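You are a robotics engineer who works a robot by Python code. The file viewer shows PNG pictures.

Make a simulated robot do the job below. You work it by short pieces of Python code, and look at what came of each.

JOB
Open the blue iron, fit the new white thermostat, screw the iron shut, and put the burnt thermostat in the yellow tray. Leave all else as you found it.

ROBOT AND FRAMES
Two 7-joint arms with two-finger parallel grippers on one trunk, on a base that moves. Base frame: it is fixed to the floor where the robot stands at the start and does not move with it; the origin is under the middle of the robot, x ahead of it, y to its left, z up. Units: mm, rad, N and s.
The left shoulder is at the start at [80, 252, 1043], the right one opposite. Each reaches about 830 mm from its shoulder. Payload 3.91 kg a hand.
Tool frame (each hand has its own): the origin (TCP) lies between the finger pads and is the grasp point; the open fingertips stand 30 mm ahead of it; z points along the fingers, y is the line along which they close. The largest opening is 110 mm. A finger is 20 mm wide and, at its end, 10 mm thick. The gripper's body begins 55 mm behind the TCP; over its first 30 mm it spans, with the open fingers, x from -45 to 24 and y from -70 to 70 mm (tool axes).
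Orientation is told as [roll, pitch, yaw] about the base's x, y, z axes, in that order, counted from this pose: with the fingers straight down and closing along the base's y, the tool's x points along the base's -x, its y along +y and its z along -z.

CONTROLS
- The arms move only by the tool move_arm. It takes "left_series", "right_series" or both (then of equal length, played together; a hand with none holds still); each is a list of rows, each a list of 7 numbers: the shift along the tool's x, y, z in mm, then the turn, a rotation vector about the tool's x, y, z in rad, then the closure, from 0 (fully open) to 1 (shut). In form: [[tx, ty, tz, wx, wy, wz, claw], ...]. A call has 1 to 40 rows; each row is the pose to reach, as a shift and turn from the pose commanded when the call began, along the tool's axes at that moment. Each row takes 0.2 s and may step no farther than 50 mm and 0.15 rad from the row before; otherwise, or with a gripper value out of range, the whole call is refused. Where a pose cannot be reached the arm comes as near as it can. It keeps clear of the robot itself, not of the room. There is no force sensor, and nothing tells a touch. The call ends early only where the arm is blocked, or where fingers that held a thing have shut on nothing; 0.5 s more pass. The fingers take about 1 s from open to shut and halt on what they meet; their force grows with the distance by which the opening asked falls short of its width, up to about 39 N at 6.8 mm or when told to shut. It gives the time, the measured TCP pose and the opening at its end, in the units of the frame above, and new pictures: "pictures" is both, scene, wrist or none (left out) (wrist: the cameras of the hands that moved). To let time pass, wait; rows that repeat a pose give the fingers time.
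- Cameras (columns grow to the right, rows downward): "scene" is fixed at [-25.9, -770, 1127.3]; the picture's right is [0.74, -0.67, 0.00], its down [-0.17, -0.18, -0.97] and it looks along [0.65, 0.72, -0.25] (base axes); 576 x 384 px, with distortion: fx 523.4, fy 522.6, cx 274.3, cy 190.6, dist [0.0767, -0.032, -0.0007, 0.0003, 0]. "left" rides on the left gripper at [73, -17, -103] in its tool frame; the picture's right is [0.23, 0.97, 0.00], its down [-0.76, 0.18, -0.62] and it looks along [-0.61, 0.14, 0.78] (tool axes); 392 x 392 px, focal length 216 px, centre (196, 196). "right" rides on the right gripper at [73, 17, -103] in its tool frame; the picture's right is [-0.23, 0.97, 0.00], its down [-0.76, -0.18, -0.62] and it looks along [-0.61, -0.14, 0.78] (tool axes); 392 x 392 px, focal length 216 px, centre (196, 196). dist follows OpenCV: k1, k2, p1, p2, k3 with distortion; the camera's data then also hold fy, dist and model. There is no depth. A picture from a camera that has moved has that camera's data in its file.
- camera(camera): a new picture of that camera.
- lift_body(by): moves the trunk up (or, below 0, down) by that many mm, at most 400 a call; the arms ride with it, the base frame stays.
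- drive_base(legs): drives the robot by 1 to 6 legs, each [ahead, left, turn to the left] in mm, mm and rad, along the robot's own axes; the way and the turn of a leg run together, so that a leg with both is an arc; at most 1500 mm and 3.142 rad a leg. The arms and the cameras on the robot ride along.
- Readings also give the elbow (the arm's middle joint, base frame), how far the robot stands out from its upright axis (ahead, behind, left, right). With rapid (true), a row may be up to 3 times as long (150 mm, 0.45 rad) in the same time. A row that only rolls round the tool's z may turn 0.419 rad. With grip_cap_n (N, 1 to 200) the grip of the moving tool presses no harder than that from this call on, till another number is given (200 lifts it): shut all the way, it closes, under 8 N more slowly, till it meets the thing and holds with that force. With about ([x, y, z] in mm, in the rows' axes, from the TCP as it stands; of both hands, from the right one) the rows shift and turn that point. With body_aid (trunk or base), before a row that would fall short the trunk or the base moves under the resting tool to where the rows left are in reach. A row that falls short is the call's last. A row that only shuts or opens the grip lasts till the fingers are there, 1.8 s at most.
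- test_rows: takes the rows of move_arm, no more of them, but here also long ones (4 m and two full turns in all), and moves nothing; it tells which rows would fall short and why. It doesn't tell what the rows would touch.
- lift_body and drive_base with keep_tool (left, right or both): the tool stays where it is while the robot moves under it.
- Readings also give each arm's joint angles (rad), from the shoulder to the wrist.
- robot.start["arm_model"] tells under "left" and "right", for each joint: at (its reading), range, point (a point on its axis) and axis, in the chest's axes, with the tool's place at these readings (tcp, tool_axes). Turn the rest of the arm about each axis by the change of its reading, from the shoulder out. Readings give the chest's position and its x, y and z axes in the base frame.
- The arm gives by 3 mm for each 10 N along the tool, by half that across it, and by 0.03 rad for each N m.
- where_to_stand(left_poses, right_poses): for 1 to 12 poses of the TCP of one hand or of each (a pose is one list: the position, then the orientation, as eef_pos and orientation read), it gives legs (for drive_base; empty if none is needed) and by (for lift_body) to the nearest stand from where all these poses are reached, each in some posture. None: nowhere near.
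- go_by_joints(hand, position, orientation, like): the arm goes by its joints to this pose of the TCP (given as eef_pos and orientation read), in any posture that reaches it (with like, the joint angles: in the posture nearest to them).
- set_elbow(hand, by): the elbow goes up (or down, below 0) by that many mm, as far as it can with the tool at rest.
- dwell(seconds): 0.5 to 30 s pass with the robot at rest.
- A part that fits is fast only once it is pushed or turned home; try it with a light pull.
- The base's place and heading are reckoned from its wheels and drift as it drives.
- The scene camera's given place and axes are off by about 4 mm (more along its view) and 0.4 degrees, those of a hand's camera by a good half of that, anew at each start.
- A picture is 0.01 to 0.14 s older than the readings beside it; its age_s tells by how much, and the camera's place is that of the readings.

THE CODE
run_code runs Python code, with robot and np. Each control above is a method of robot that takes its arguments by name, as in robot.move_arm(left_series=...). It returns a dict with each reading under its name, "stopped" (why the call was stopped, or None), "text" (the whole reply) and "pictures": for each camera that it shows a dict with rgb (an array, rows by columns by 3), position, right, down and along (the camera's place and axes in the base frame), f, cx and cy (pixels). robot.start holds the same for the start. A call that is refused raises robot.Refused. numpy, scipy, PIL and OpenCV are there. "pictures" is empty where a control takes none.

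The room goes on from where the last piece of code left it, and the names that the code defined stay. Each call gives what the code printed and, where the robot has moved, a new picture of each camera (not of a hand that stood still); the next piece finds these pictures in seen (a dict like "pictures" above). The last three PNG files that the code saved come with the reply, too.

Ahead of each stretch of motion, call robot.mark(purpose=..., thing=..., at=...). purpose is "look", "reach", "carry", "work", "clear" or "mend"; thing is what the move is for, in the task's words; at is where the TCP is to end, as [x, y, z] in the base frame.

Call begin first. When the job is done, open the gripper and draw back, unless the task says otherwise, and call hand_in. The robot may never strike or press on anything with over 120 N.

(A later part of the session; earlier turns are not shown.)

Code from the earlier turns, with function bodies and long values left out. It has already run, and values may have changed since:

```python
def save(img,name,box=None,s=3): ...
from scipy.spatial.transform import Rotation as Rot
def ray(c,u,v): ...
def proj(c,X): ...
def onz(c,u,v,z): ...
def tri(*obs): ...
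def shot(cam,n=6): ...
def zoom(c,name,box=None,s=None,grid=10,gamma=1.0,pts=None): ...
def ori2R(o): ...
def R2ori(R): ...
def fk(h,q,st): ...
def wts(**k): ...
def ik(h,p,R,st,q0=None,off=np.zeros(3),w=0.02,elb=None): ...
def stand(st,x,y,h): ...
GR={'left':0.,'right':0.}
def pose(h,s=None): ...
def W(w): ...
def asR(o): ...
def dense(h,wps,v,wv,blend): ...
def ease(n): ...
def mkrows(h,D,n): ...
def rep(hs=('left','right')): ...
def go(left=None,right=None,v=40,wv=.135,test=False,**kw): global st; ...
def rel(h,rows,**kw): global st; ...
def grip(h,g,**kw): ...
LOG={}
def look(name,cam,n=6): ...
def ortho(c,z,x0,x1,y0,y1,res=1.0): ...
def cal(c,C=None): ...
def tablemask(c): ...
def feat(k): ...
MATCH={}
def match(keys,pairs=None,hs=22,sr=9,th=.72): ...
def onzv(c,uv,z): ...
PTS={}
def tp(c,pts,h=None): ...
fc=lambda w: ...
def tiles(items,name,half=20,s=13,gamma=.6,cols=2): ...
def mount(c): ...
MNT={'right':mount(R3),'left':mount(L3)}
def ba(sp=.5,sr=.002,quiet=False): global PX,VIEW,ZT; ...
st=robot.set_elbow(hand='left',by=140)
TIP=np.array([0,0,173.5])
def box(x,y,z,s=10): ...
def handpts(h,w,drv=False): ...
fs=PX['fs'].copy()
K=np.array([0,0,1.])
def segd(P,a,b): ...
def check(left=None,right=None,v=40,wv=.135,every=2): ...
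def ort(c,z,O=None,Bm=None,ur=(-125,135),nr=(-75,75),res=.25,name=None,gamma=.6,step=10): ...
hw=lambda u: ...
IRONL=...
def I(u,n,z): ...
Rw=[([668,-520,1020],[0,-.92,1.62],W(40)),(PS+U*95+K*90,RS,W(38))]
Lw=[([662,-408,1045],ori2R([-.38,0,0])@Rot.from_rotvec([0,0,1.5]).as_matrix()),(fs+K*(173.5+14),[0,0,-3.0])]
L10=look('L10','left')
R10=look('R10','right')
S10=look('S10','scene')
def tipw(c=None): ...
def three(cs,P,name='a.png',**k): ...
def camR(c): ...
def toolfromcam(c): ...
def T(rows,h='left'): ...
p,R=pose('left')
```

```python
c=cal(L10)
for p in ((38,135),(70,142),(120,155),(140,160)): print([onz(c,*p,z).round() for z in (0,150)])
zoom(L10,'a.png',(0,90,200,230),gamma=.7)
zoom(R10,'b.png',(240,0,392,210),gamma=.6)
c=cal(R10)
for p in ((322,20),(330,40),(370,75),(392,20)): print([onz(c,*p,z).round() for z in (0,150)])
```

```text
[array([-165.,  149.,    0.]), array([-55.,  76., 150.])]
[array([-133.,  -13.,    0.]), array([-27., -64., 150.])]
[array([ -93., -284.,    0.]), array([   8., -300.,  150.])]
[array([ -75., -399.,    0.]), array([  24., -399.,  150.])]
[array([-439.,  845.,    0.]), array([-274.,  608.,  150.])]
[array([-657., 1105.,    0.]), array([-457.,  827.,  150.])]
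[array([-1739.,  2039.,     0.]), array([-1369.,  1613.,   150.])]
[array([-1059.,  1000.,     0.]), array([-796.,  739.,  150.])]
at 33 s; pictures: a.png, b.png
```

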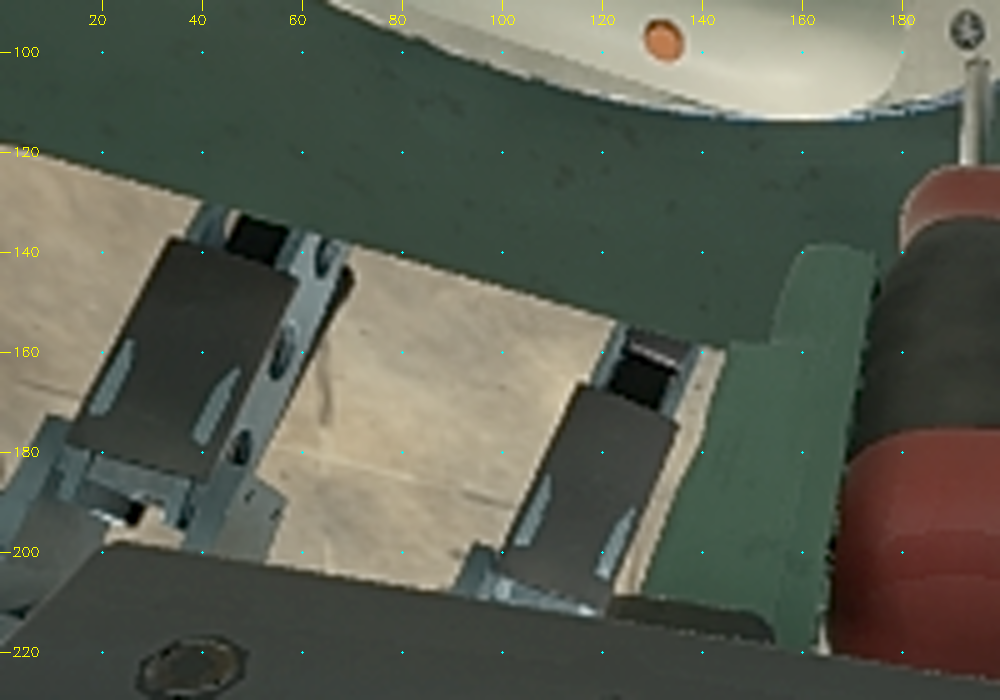

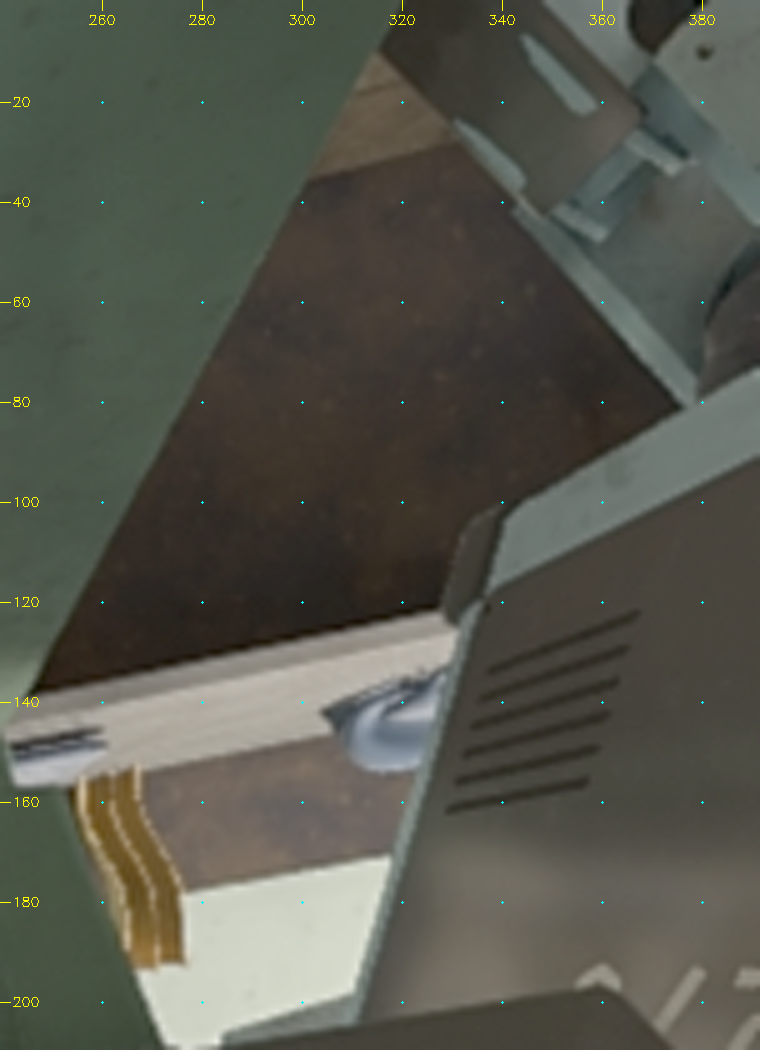

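```python
robot.mark(purpose='reach',thing='front screw of the blue iron',at=st['left_eef_pos'])
st=robot.drive_base(legs=[[0,-35,0]],keep_tool='both');print(st['text'])
L11=look('L11','left');R11=look('R11','right');S11=look('S11','scene')
for c in (L11,R11):
    p,R=toolfromcam(c);print(p,R2ori(R))
three([L11,R11,S11],fs)
```

```text
clock: 34.5
left_eef_pos: [600.2, -433.1, 1024.7]
left_orientation: [0.009, -0.025, -2.916]
left_width: 29.0
left_joint angles: [2.122, -0.145, -1.456, 1.531, 1.681, -1.658, -1.227]
left_elbow: [610.7, -121.5, 1179.1]
right_eef_pos: [610.1, -531.1, 948.2]
right_orientation: [0.007, -0.943, 1.706]
right_width: 38.0
right_joint angles: [1.562, 1.33, -1.318, 2.066, 2.286, -1.023, -1.297]
right_elbow: [384.6, -864.5, 1100.9]
trunk travel left (down, up): [-408.0, 107.0]
robot x, y, heading: [223.9, -295.5, -0.001]
stands out: [473.0, 288.0, 314.0, 639.0]
chest position: [269.2, -297.9, 1153.3]
chest axes: [[0.8985, -0.0008, -0.4389], [0.001, 1.0, 0.0003], [0.4389, -0.0007, 0.8985]]
[ 597.697 -433.949 1025.589] [ 0.01  -0.022 -2.916]
[ 609.826 -531.644  949.796] [ 0.007 -0.946  1.703]
at 34 s; pictures: scene, a.png
```

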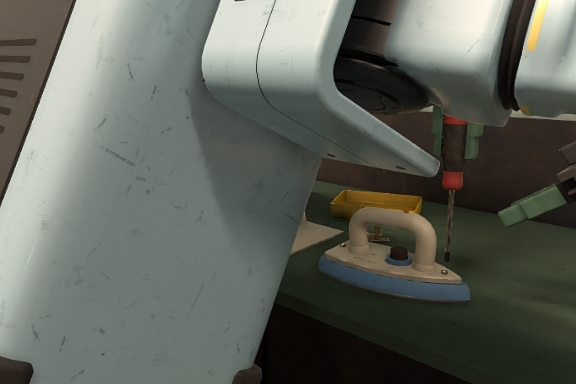

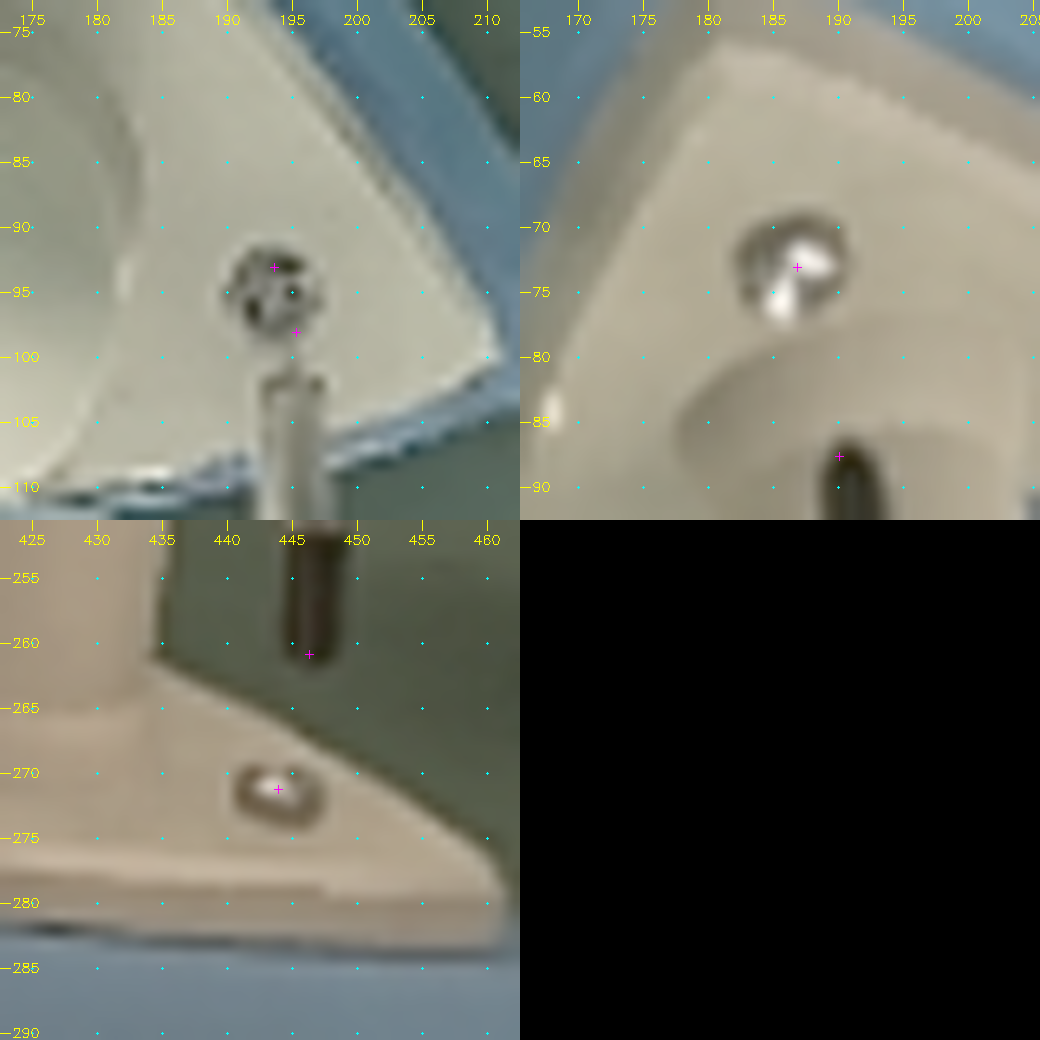

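```python
import time
MNT['left']['position']=np.array([73.,-17.1,-102.6]);MNT['right']['position']=np.array([73.,17.1,-102.6])
t=time.time()
MATCH.clear();match(['R2','R3','R4','R5','R6','R10','L2','L3','L6','L7','L9','L10','S4'],th=.78)
rng=np.random.default_rng(0)
for k in MATCH:
    if len(MATCH[k])>25: MATCH[k]=MATCH[k][rng.choice(len(MATCH[k]),25,replace=False)]
print(len(MATCH),sum(map(len,MATCH.values())),time.time()-t)
def blob(c,P,r=7,kind='red'):
    u,v=proj(cal(c),P);u0,v0=int(round(u)),int(round(v));a=c['rgb'][v0-r:v0+r+1,u0-r:u0+r+1].astype(float)
    m=(a[...,0]-a[...,2])/(a.sum(2)+1);m=m-np.median(m);m=np.clip((m/m.max()-.25)*2,0,1);yy,xx=np.mgrid[-r:r+1,-r:r+1]
    return (u0+(m*xx).sum()/m.sum(),v0+(m*yy).sum()/m.sum())
for k in ('L6','L7','L9','L10','R7','R9'): PTS['lamp'][k]=blob(LOG[k],PX['lamp'],r=10)
PTS['fs'].update(L10=(193.1,95.5),R10=(187.2,73.5))
s=ba();print(time.time()-t)
for k in VIEW:
    c=LOG[k]
    if c['cam']!='scene' and 'poses' in c:
        m=cal(MNT[c['cam']]);R=camR(VIEW[k])@camR(m).T;p=VIEW[k]['position']-R@m['position'];pc,Rc=toolfromcam(c)
        print(k,'cam err',(pc-p).round(1),(Rot.from_matrix(Rc@R.T).as_rotvec()*1e3).round(1),'reading err',(c['tool'][0]-p).round(1),(Rot.from_matrix(c['tool'][1]@R.T).as_rotvec()*1e3).round(1))
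```

```text
71 1310 2.7726550102233887
left [1.042 1.698 0.482] [-1.433 -1.144 -0.902] sd [0.199 0.285 0.376] [1.084 1.083 0.971]
right [ 0.788  2.337 -1.097] [-3.057 -2.46  -1.026] sd [0.2   0.274 0.329] [1.009 1.117 0.905]
scene [ 7.817 -0.029 -4.308] [-6.952 -3.979  5.581] sd [0.916 0.524 0.971] [0.39  1.063 0.434]
ZT 799.3893529436563 0.35314738942915463 finger [-0.229  0.796 -0.483] rms 0.35957331550508825
lamp [ 587.704 -373.036  909.474] [0.251 0.259 0.411]
fs [ 596.449 -432.688  835.501] [0.339 0.369 0.482]
rs [ 572.808 -271.374  835.448] [0.626 0.624 0.766]
hf [ 833.254 -300.863  809.576] [0.553 0.408 0.911]
   L10 [-0.343 -0.234  0.449  1.886 -0.701 -0.859]
   L2 [ 0.065  0.8   -0.274 -2.216 -1.82  -0.951]
   L3 [ 0.077 -0.015  0.389 -1.036  0.128 -0.327]
   L6 [ 0.394  0.967 -0.412 -2.291  0.823  1.475]
   L7 [ 0.141  0.599  0.583 -0.856  1.384  0.321]
   L9 [-0.246 -0.387  0.228 -0.059 -0.09   0.54 ]
   R10 [ 0.204  0.39  -0.028 -0.782  0.707 -0.185]
   R2 [ 0.31  -0.038  0.241  0.513  0.026 -0.4  ]
   R3 [-0.376 -0.941 -0.789  1.434 -0.877 -0.791]
   R4 [ 0.163 -0.808 -0.056  0.978 -0.001 -0.447]
   R5 [-0.322  0.448 -0.395 -0.179 -0.327 -0.103]
   R6 [-0.351 -0.487 -0.747  1.679 -0.106 -1.047]
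   R7 [-0.186  0.373  0.389 -1.764 -1.025  0.138]
   R9 [-0.247 -0.233 -0.078  0.953 -0.688 -0.96 ]
   S4 [ 0.  0. -0. -0.  0.  0.]
6.071698188781738
L10 cam err [ 0.1 -0.4  0.6] [-1.8  1.2 -0.2] reading err [1.7 0.3 1.5] [ 0.1  7.2 -0.8]
L3 cam err [-0.3 -0.   0.3] [-0.1  0.7 -0.9] reading err [ 0.4 -0.1  0.6] [ 0.3 -0.1  1.5]
L6 cam err [-0.6 -1.2 -0.4] [-2.   1.8 -0.8] reading err [ 1.2 -0.9  0.8] [-2.1  1.3 -2.2]
L7 cam err [-0.8 -0.4  0.3] [-1.4  0.  -0.8] reading err [ 0.4 -0.6 -0.1] [ 0.1 -0.4  0.3]
L9 cam err [0.1 0.5 0.1] [-0.3  0.3  0.4] reading err [ 1.3  0.2 -0.3] [-1.5  1.1 -0.9]
R10 cam err [ 0.2  0.  -0.5] [-0.9  0.2 -0.5] reading err [-0.2 -0.5  1.1] [-4.5  0.8  1.1]
R3 cam err [1.4 0.5 0.1] [ 1.2 -1.4 -0.1] reading err [ 0.7 -0.4  1.3] [ 2.2  0.2 -0.2]
R4 cam err [ 0.8 -0.1  0.5] [ 0.3 -1.  -0.3] reading err [ 0.4 -0.6  0.5] [-0.8 -1.6 -0.2]
R5 cam err [-0.1  0.4 -0.6] [0.3 0.2 0.1] reading err [-1.1 -0.3  1.2] [ 2.2 -0.2 -1.1]
R6 cam err [0.3 0.9 0.5] [ 1.9 -0.1 -0.6] reading err [-0.  -0.1  1.3] [ 1.  -0.   0.1]
R7 cam err [-0.5 -0.3 -0.5] [-1.6  0.1  1.3] reading err [0.6 0.  1. ] [ 0.9 -0.7  1. ]
R9 cam err [-0.3  0.1  0.4] [1.2 0.8 0.5] reading err [ 0.5  1.4 -1.3] [ 0.1  0.2 -1.2]
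at 34 s; pictures: none, as the robot has not moved
```

```python
fs=PX['fs'].copy();rs=PX['rs'].copy();U=(fs-rs)*[1,1,0];U/=np.linalg.norm(U);N=np.cross(K,U);IC=(fs+rs)/2;YAW=np.arctan2(-U[1],-U[0]);B=np.c_[U,N,K];IRON=IRONL@B.T+IC
def reltri(P,*obs):
    o=[]
    for c,ref,uv in obs:
        cc=cal(c);d=proj(cc,P)-ref;o.append((cc,*(np.array(uv)+d)))
    X,e=tri(*o);return (X-P)@B,e
d,e=reltri(fs,(R11,(186.6,73.3),(190.7,86.5)),(S11,(444,271.6),(446.3,261.8)),(L11,(193.5,95.0),(195.1,100.3)));print(d,e)
TIP=np.array([0,0,174.])
p,R=pose('left');Rn=ori2R([0,0,-2.916]);pn=p+R@TIP-B@d+K*5.5-Rn@TIP;print(pn)
RS=ori2R([0,-.95,YAW]);PS=I(66,0,833.5)-RS@[10,0,30]
Lw=[(pn,Rn)];Rw=[(PS+K*8+U*3,RS,W(40))]
check(Lw,Rw)
```

```text
[ 2.597 -1.511 15.321] [0.367 0.224 0.265]
[ 597.429 -432.81  1014.94 ]
0 LR 51 L-Rarm 123 iron 17 94 card 203 322 [62, 448] minz 908 l[ 2.1 -0.1 -1.5  1.5  1.7 -1.7 -1.2] 0.0 r[ 1.6  1.3 -1.3  2.1  2.3 -1.  -1.3] 0.0
2 LR 24 L-Rarm 92 iron 13 43 card 203 282 [61, 406] minz 872 l[ 2.1 -0.1 -1.5  1.5  1.7 -1.7 -1.2] 0.0 r[ 1.5  1.2 -1.4  2.1  2.2 -0.9 -1.2] 0.0
4 LR 15 L-Rarm 75 iron 9 7 card 203 241 [60, 363] minz 836 l[ 2.1 -0.1 -1.5  1.5  1.7 -1.7 -1.2] 0.0 r[ 1.5  1.1 -1.4  2.1  2.  -0.8 -1.2] 0.0
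5 LR 13 L-Rarm 74 iron 8 7 card 203 235 [60, 357] minz 831 l[ 2.1 -0.2 -1.5  1.6  1.7 -1.7 -1.2] 0.0 r[ 1.5  1.1 -1.5  2.1  2.  -0.8 -1.2] 0.0
at 34 s; pictures: none, as the robot has not moved
```

```python
robot.mark(purpose='reach',thing='front screw of the blue iron',at=pn.tolist())
go(Lw,Rw,v=30)
NL=[11]
def lookall(n=6):
    NL[0]+=1;i=NL[0];return look(f'L{i}','left',n),look(f'R{i}','right',n),look(f'S{i}','scene',n)
_rep=rep
def rep(hs=('left','right')):
    _rep(hs)
    for l in st['text'].split('\n'):
        if 'short' in l or 'reach' in l or 'back' in l: print('  !!',l)
Lc,Rc,Sc=lookall(8)
three([Lc,Rc,Sc],fs+K*3)
zoom(Rc,'b.png',(130,70,260,200),gamma=.7)
```

```text
t 36.3 left [596.8, -433.2, 1015.7] [0.005, 0.002, -2.913] w 29.0 q [2.114, -0.15, -1.477, 1.552, 1.655, -1.649, -1.204] el [609.7, -123.2, 1175.9]
t 36.3 right [596.3, -436.2, 867.8] [-0.003, -0.95, 1.716] w 38.0 q [1.459, 1.089, -1.452, 2.086, 2.012, -0.75, -1.154] el [440.9, -830.9, 1051.2]
at 36 s; pictures: scene, right, left, a.png, b.png
```

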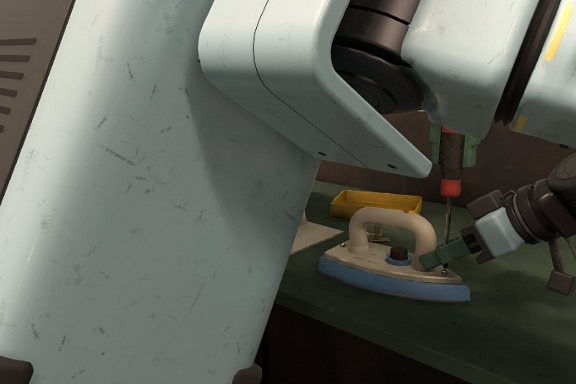

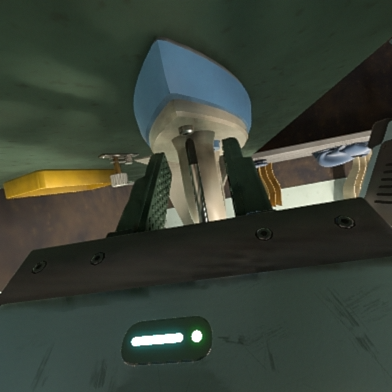

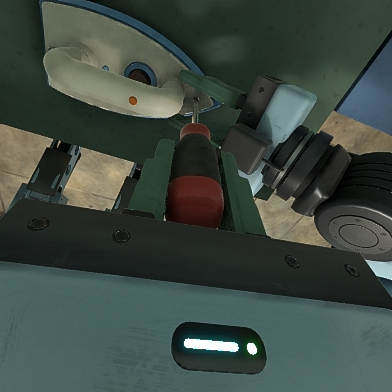

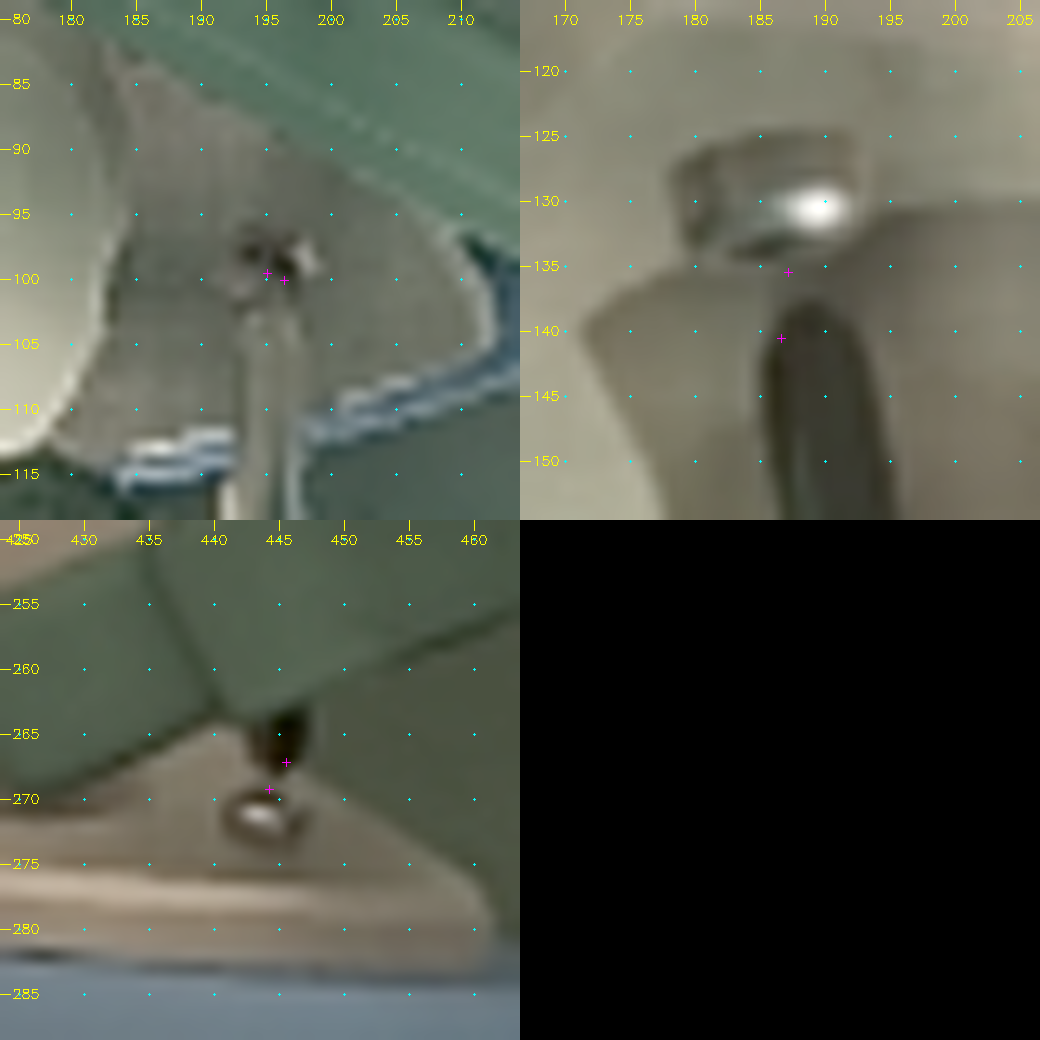

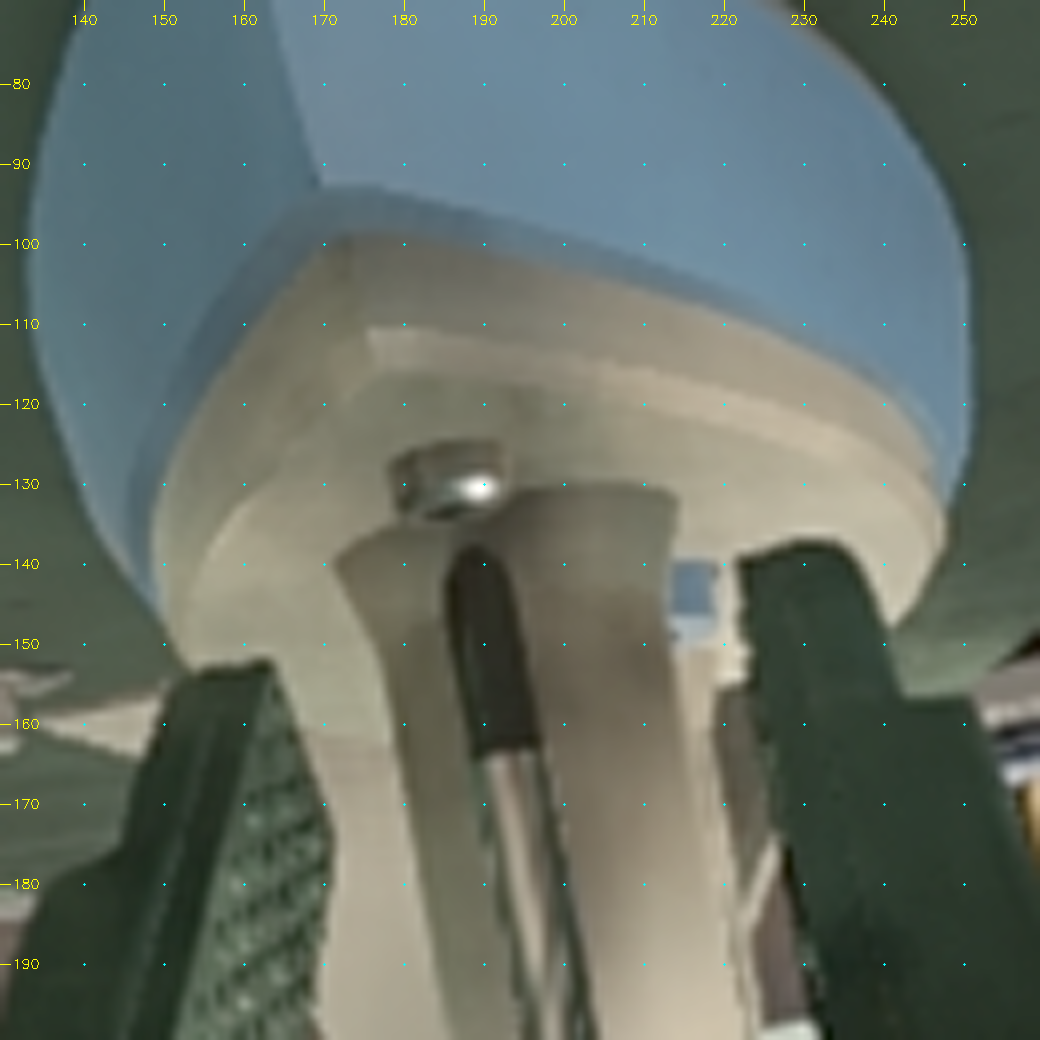

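```python
d,e=reltri(fs,(Rc,(185.6,129.3),(188.8,137.6)),(Sc,(444,271.6),(444.8,268.3)),(Lc,(195.2,99.6),(195.1,100.3)));print(d,e)
print(reltri(fs,(Rc,(185.6,129.3),(188.8,137.6)),(Sc,(444,271.6),(444.8,268.3))),reltri(fs,(Rc,(185.6,129.3),(188.8,137.6)),(Lc,(195.2,99.6),(195.1,100.3))))
print('fingers',reltri(fs,(Rc,(185.6,129.3),(222,139.5)),(Sc,(444,271.6),(427,270.3))))
for c in (Lc,Rc):
    p,R=toolfromcam(c);print(p,R2ori(R))
tiles([(Lc,(195,100)),(Sc,(444,269)),(L10,(193,96)),(L11,(193,96))],'a.png',half=9,s=28,gamma=.8)
```

```text
[ 0.167 -0.195  5.061] [0.84  0.61  0.752]
(array([ 1.179, -1.14 ,  5.529]), array([0.023, 0.023])) (array([-0.374, -0.275,  4.983]), array([0.687, 0.687]))
fingers (array([-15.163, -21.034,   6.328]), array([1.494, 1.494]))
[ 596.356 -431.906 1015.686] [ 0.003  0.004 -2.915]
[ 597.091 -436.229  867.119] [-0.003 -0.951  1.717]
at 36 s; pictures: a.png
```

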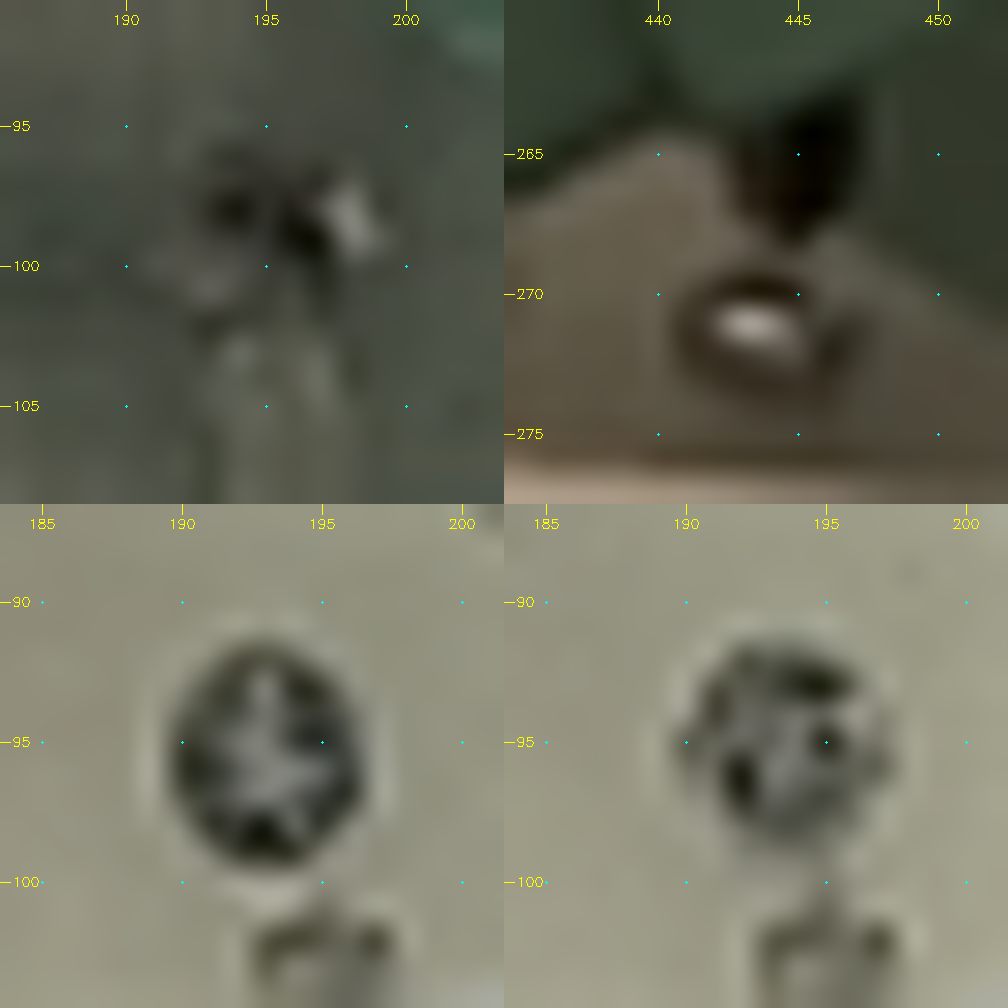

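```python
def nudge(left=None,right=None,**kw):
    # lists of cumulative (du,dn,dz[,roll about tool z[,grip]]) in the iron's axes
    global st
    A={}
    for h,rows in (('left',left),('right',right)):
        if rows is None: continue
        R=pose(h)[1];A[h+'_series']=[[*map(float,R.T@B@np.array(r[:3],float)),0.,0.,float(r[3]) if len(r)>3 else 0.,float(r[4]) if len(r)>4 else GR[h]] for r in rows]
    st=robot.move_arm(**A,**kw)
    for k in A: GR[k[:-7]]=A[k][-1][6]
    rep([k[:-7] for k in A]);return st['stopped']
robot.mark(purpose='work',thing='front screw of the blue iron',at=[597.5,-432.5,1008])
GR['right']=W(38)
nudge(left=[(-.4,1.1,0),(-.4,1.1,-2),(-.4,1.1,-4),(-.4,1.1,-6),(-.4,1.1,-7.5)],right=[(-2,0,-3),(-3,0,-6),(-3,0,-8.5),(-3,0,-10),(-3,0,-10.5)])
Lc,Rc,Sc=lookall(8)
for c in (Lc,Rc):
    p,R=toolfromcam(c);print(p,R2ori(R))
three([Lc,Rc,Sc],fs+K*6)
zoom(Rc,'b.png',(130,70,260,200),gamma=.7)
```

```text
t 37.5 left [598.3, -430.8, 1009.5] [0.008, -0.001, -2.914] w 29.0 q [2.103, -0.143, -1.484, 1.557, 1.646, -1.641, -1.208] el [608.8, -126.7, 1172.9]
t 37.5 right [596.1, -434.5, 860.2] [-0.004, -0.953, 1.716] w 38.0 q [1.44, 1.077, -1.454, 2.072, 2.007, -0.74, -1.169] el [437.3, -829.9, 1047.8]
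[ 596.679 -431.45  1011.015] [ 0.008  0.003 -2.916]
[ 596.692 -434.129  859.542] [-0.002 -0.953  1.715]
at 38 s; pictures: scene, right, left, a.png, b.png
```

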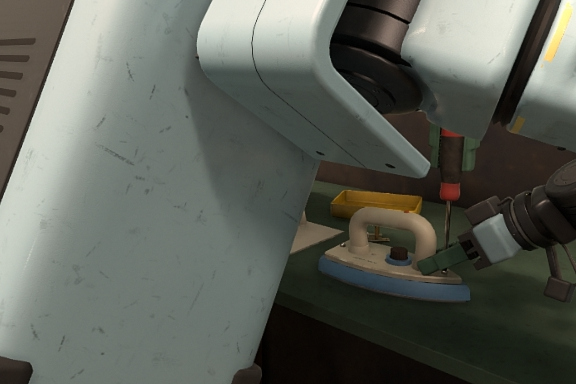

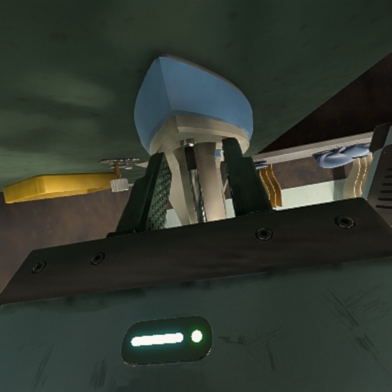

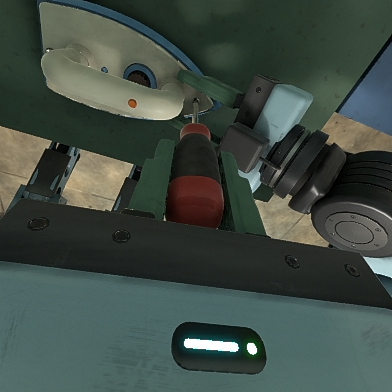

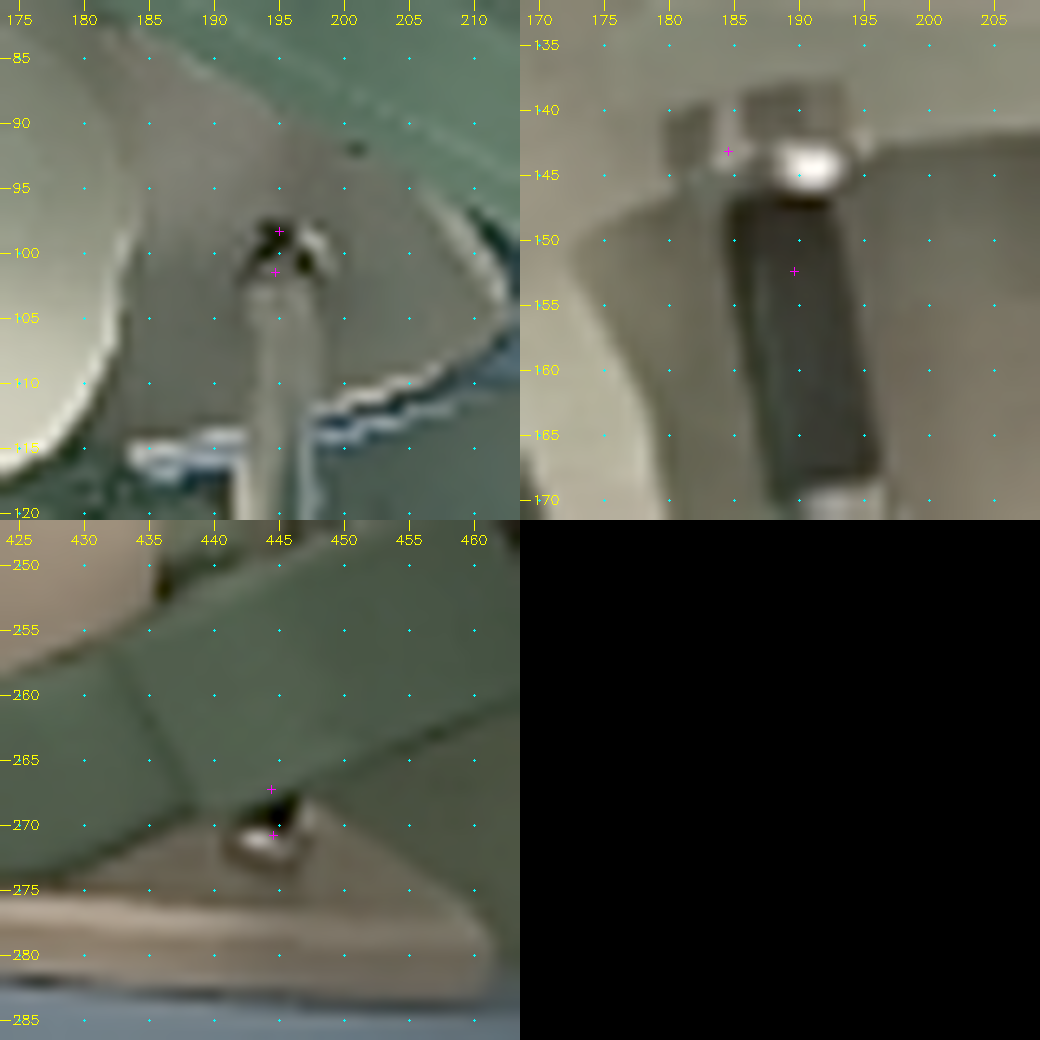

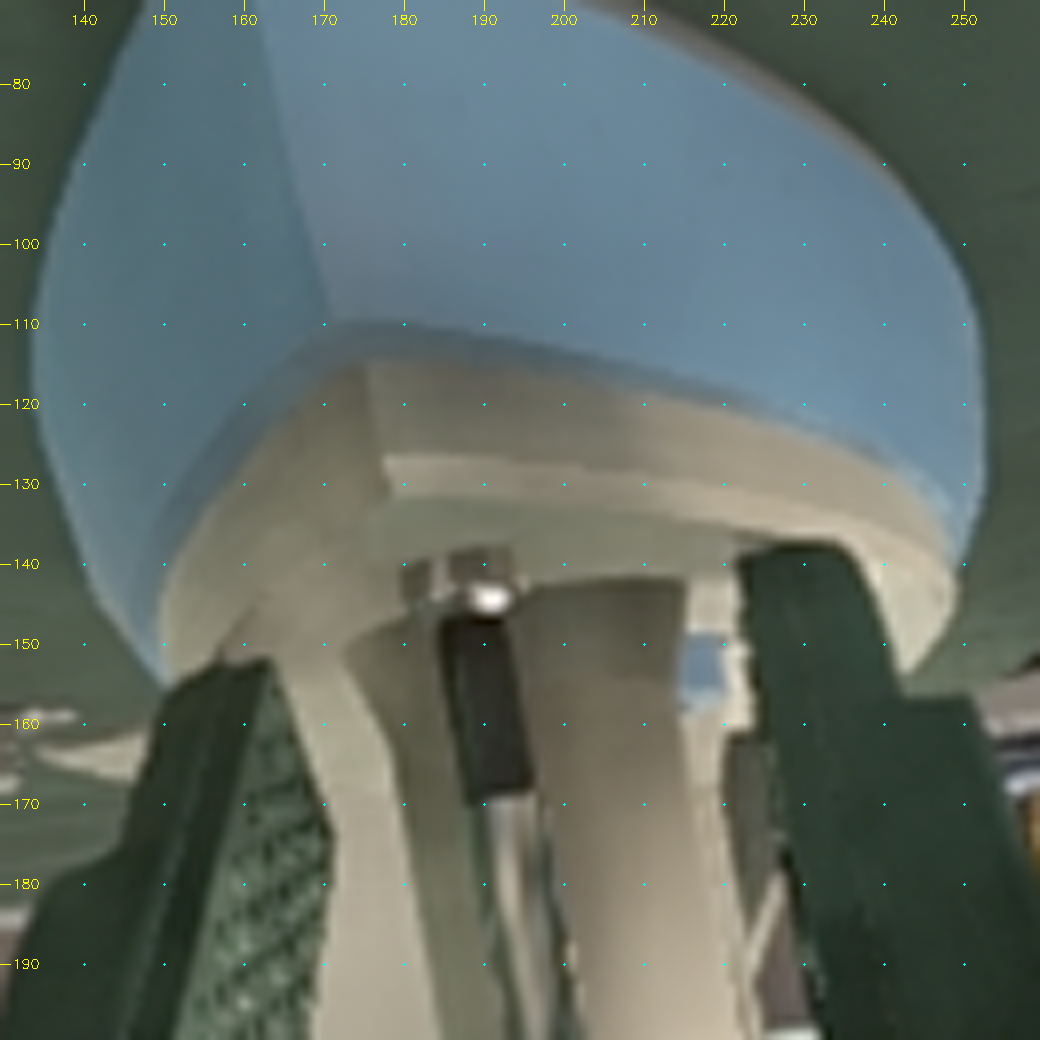

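```python
def roll(a,dz=0,step=.35,h='left'):
    n=int(np.ceil(abs(a)/step))+2
    return rel(h,[[0,0,dz*f,0,0,a*f,GR[h]] for f in ease(n)])
RA=Rc
roll(-1.7,step=.25)
Lc,Rc,Sc=lookall(8)
def pr(*cs):
    for c in cs:
        p,R=toolfromcam(c);print(c['cam'],'from cam',p,R2ori(R))
pr(Lc,Rc)
tiles([(RA,(189,154)),(Rc,(189,154)),(Lc,(195,105)),(Sc,(444,269))],'a.png')
```

```text
t 39.6 left [596.7, -432.3, 1009.3] [-0.01, -0.002, -1.219] w 29.0 q [2.135, -0.143, -1.517, 1.548, 1.689, -1.606, 0.476] el [610.4, -122.0, 1182.5]
left from cam [ 596.657 -431.563 1009.105] [-0.01   0.    -1.221]
right from cam [ 596.413 -434.431  858.59 ] [-0.004 -0.957  1.717]
at 40 s; pictures: scene, left, a.png
```

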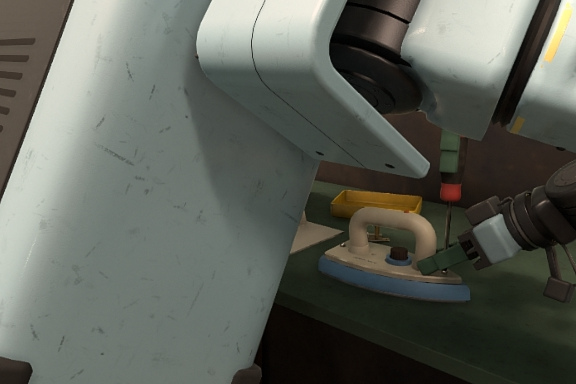

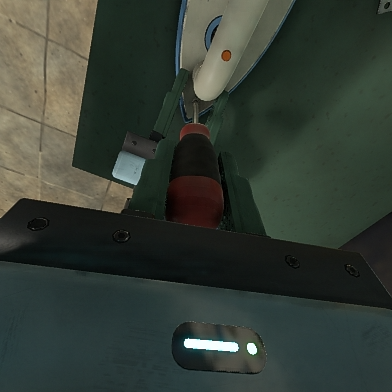

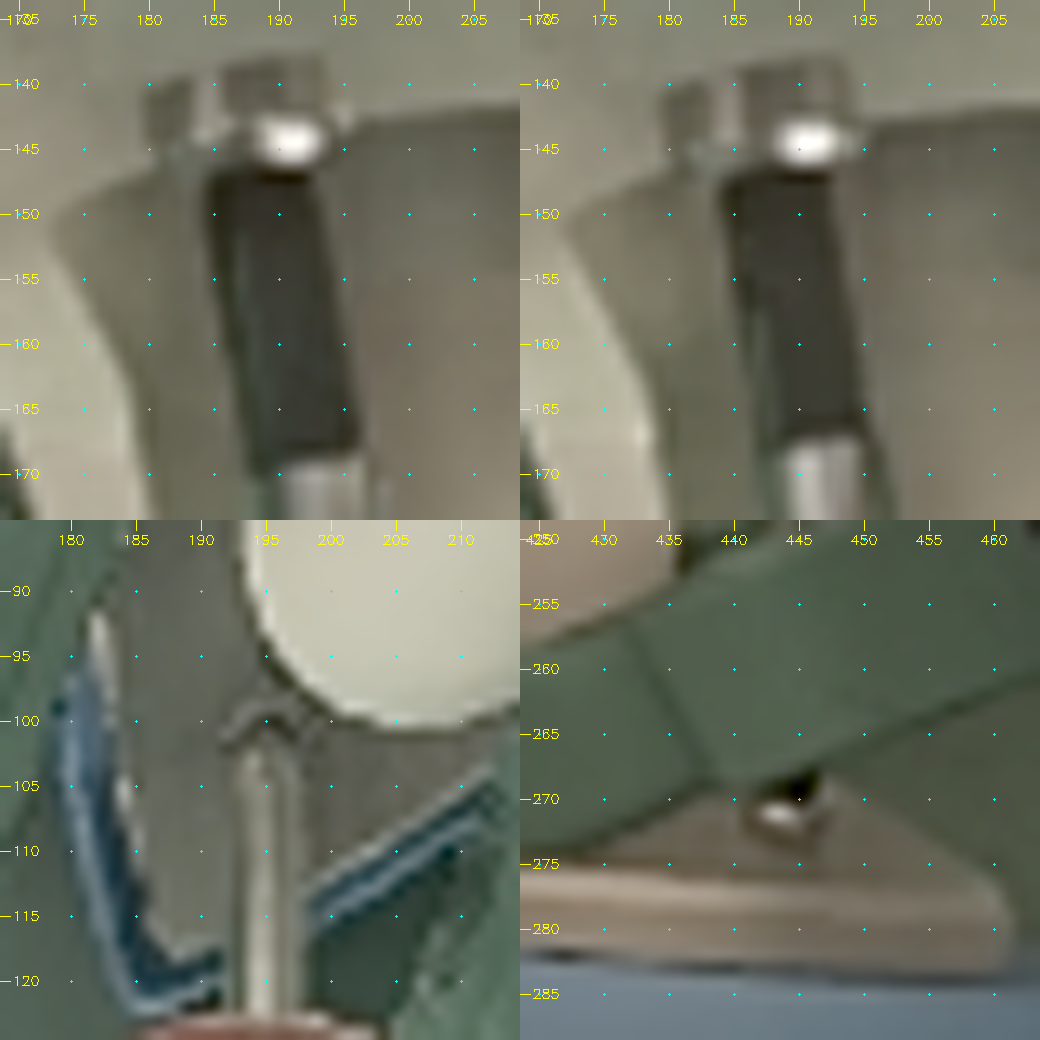

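```python
RB=Rc
roll(-2.42)
Lc,Rc,Sc=lookall(8);pr(Lc,Rc)
tiles([(RA,(189,154)),(Rc,(189,154)),(Lc,(195,105)),(Sc,(444,269))],'a.png')
```

```text
t 41.7 left [597.8, -432.6, 1009.8] [0.001, 0.016, 1.207] w 29.0 q [2.246, -0.141, -1.62, 1.552, 1.798, -1.484, 2.887] el [604.3, -120.0, 1215.4]
left from cam [ 598.027 -431.81  1009.695] [-0.001  0.017  1.207]
right from cam [ 596.406 -434.431  858.585] [-0.004 -0.957  1.718]
at 42 s; pictures: scene, left, a.png
```

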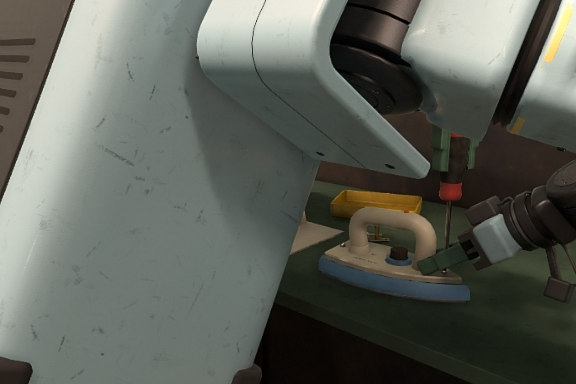

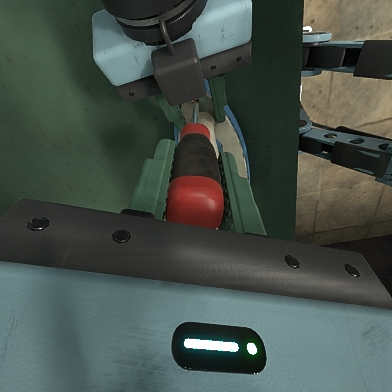

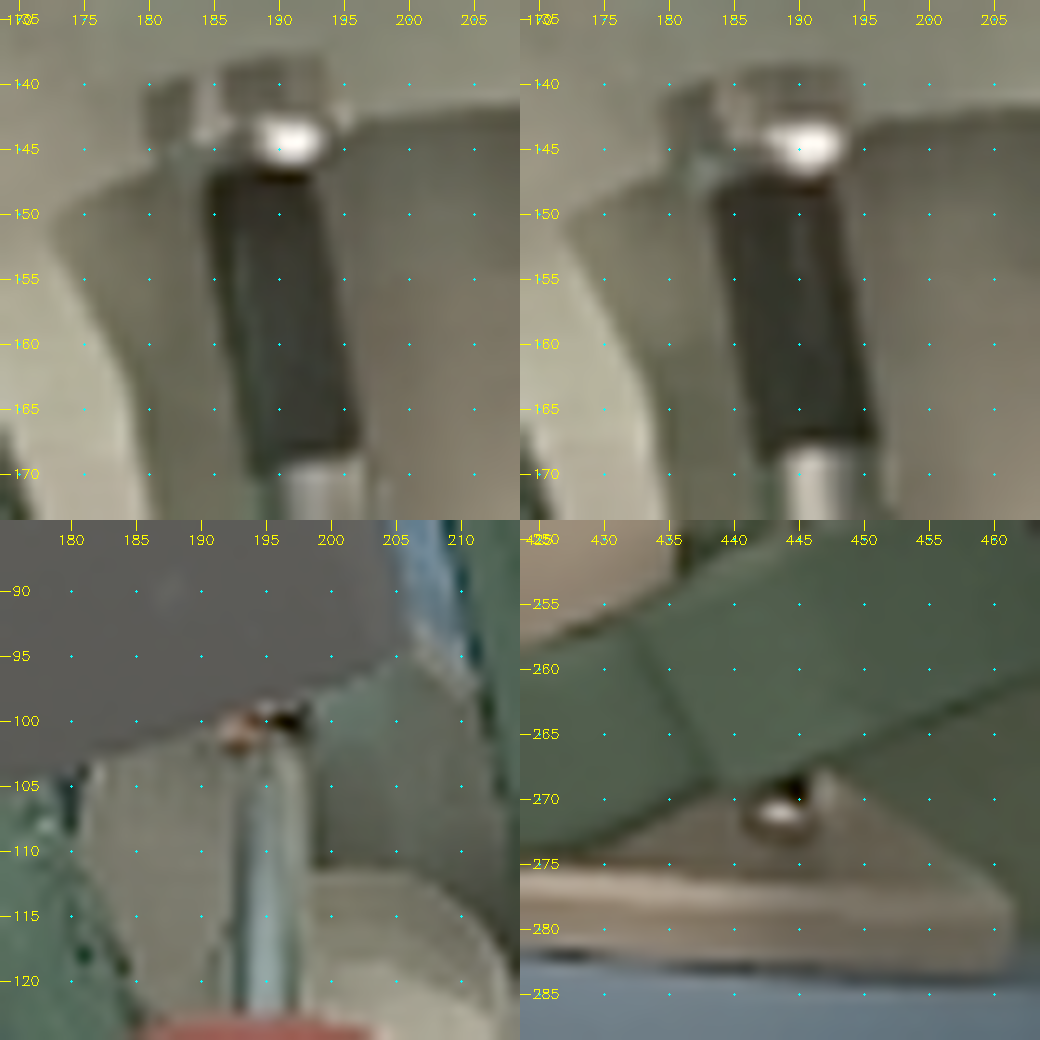

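```python
TIP=np.array([-1.3,.7,174.])
def rollrows(a,step=.38):
    n=int(np.ceil(abs(a)/step))+1;v=np.ones(n);v[0]=v[-1]=.5;return a*np.cumsum(v)/v.sum()
t=pose('left')[1].T@[-.9,-2.4,0]
rows=[[t[0],t[1],-3,0,0,0,1],[t[0],t[1],-6.5,0,0,0.05,1]]+[[t[0],t[1],-6.5,0,0,.05+a,1] for a in rollrows(4.77)]
rel('left',rows,about=TIP.tolist())
RA=Rc;Lc,Rc,Sc=lookall(8);pr(Lc,Rc)
tiles([(RA,(189,154)),(Rc,(189,154)),(Lc,(195,105)),(Sc,(444,269))],'a.png')
```

```text
t 45.3 left [598.0, -433.0, 1014.1] [0.0, 0.003, 2.664] w 28.9 q [2.094, -0.154, -1.456, 1.545, 1.632, -1.676, -1.909] el [609.5, -125.9, 1169.7]
left from cam [ 597.378 -432.863 1014.305] [0.001 0.007 2.666]
right from cam [ 596.751 -434.43   858.587] [-0.004 -0.957  1.717]
at 45 s; pictures: scene, left, a.png
```

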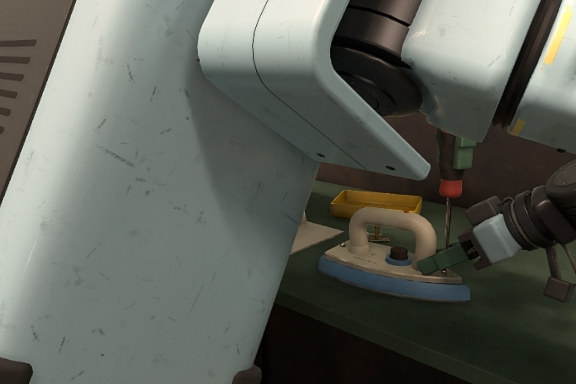

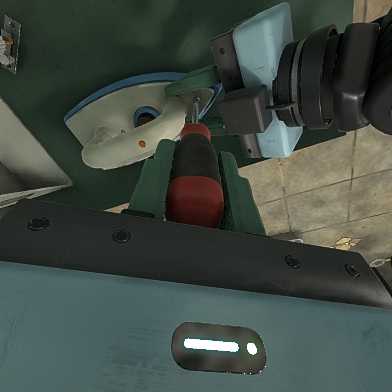

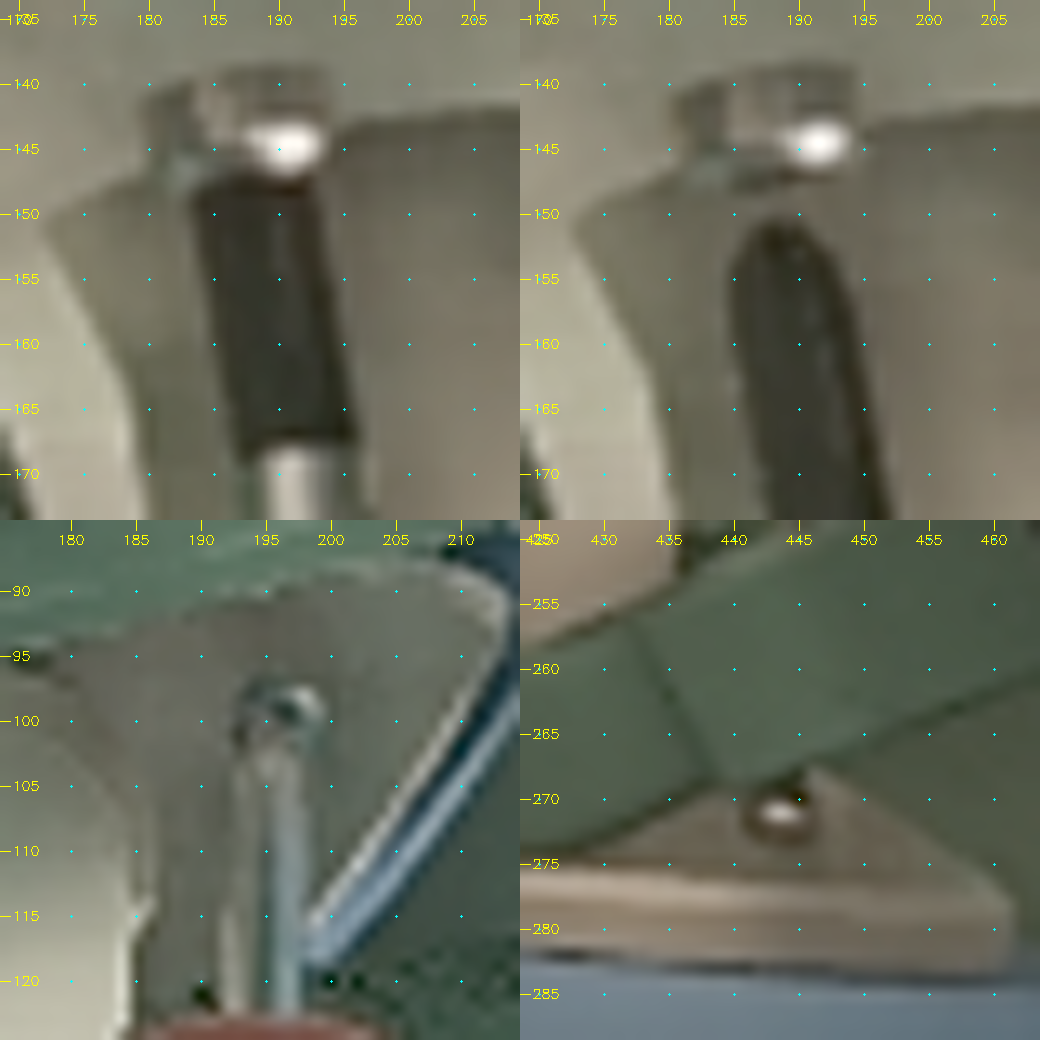

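```python
def stroke(a,back=0,down=6.3,up=6.5,corr=(0,0),rise=None):
    # wind back (if any), seat, turn by a about the tool's z, lift; up is counted from the seat before the turn
    t=pose('left')[1].T@B@[corr[0],corr[1],0];x,y=t[:2];rows=[]
    if rise is None: rise=-a/2/np.pi*PITCH
    if back: rows+=[[x,y,0,0,0,b,1] for b in rollrows(back)]
    rows+=[[x,y,down*.55,0,0,back,1],[x,y,down,0,0,back,1]]
    rows+=[[x,y,down-rise*b/a,0,0,back+b,1] for b in rollrows(a)]
    e=-np.sign(a)*.05
    if up: rows+=[[x,y,down-rise-(up-rise)*.5,0,0,back+a+e,1],[x,y,down-up,0,0,back+a+e,1]]
    return rel('left',rows,about=TIP.tolist())
PITCH=.7
stroke(-4.82,down=6.2,up=6.7,corr=(.8,0))
RA=Rc;Lc,Rc,Sc=lookall(8);pr(Lc,Rc)
tiles([(RA,(189,154)),(Rc,(189,154)),(Lc,(195,105)),(Sc,(444,269))],'a.png')
```

```text
t 49.1 left [598.7, -433.5, 1013.4] [-0.003, 0.003, 1.159] w 28.9 q [2.225, -0.152, -1.59, 1.538, 1.772, -1.525, 2.843] el [604.8, -123.7, 1211.8]
left from cam [ 599.136 -435.641 1013.682] [-0.002  0.005  1.159]
right from cam [ 596.698 -434.231  858.572] [-0.004 -0.957  1.718]
at 49 s; pictures: scene, left, a.png
```

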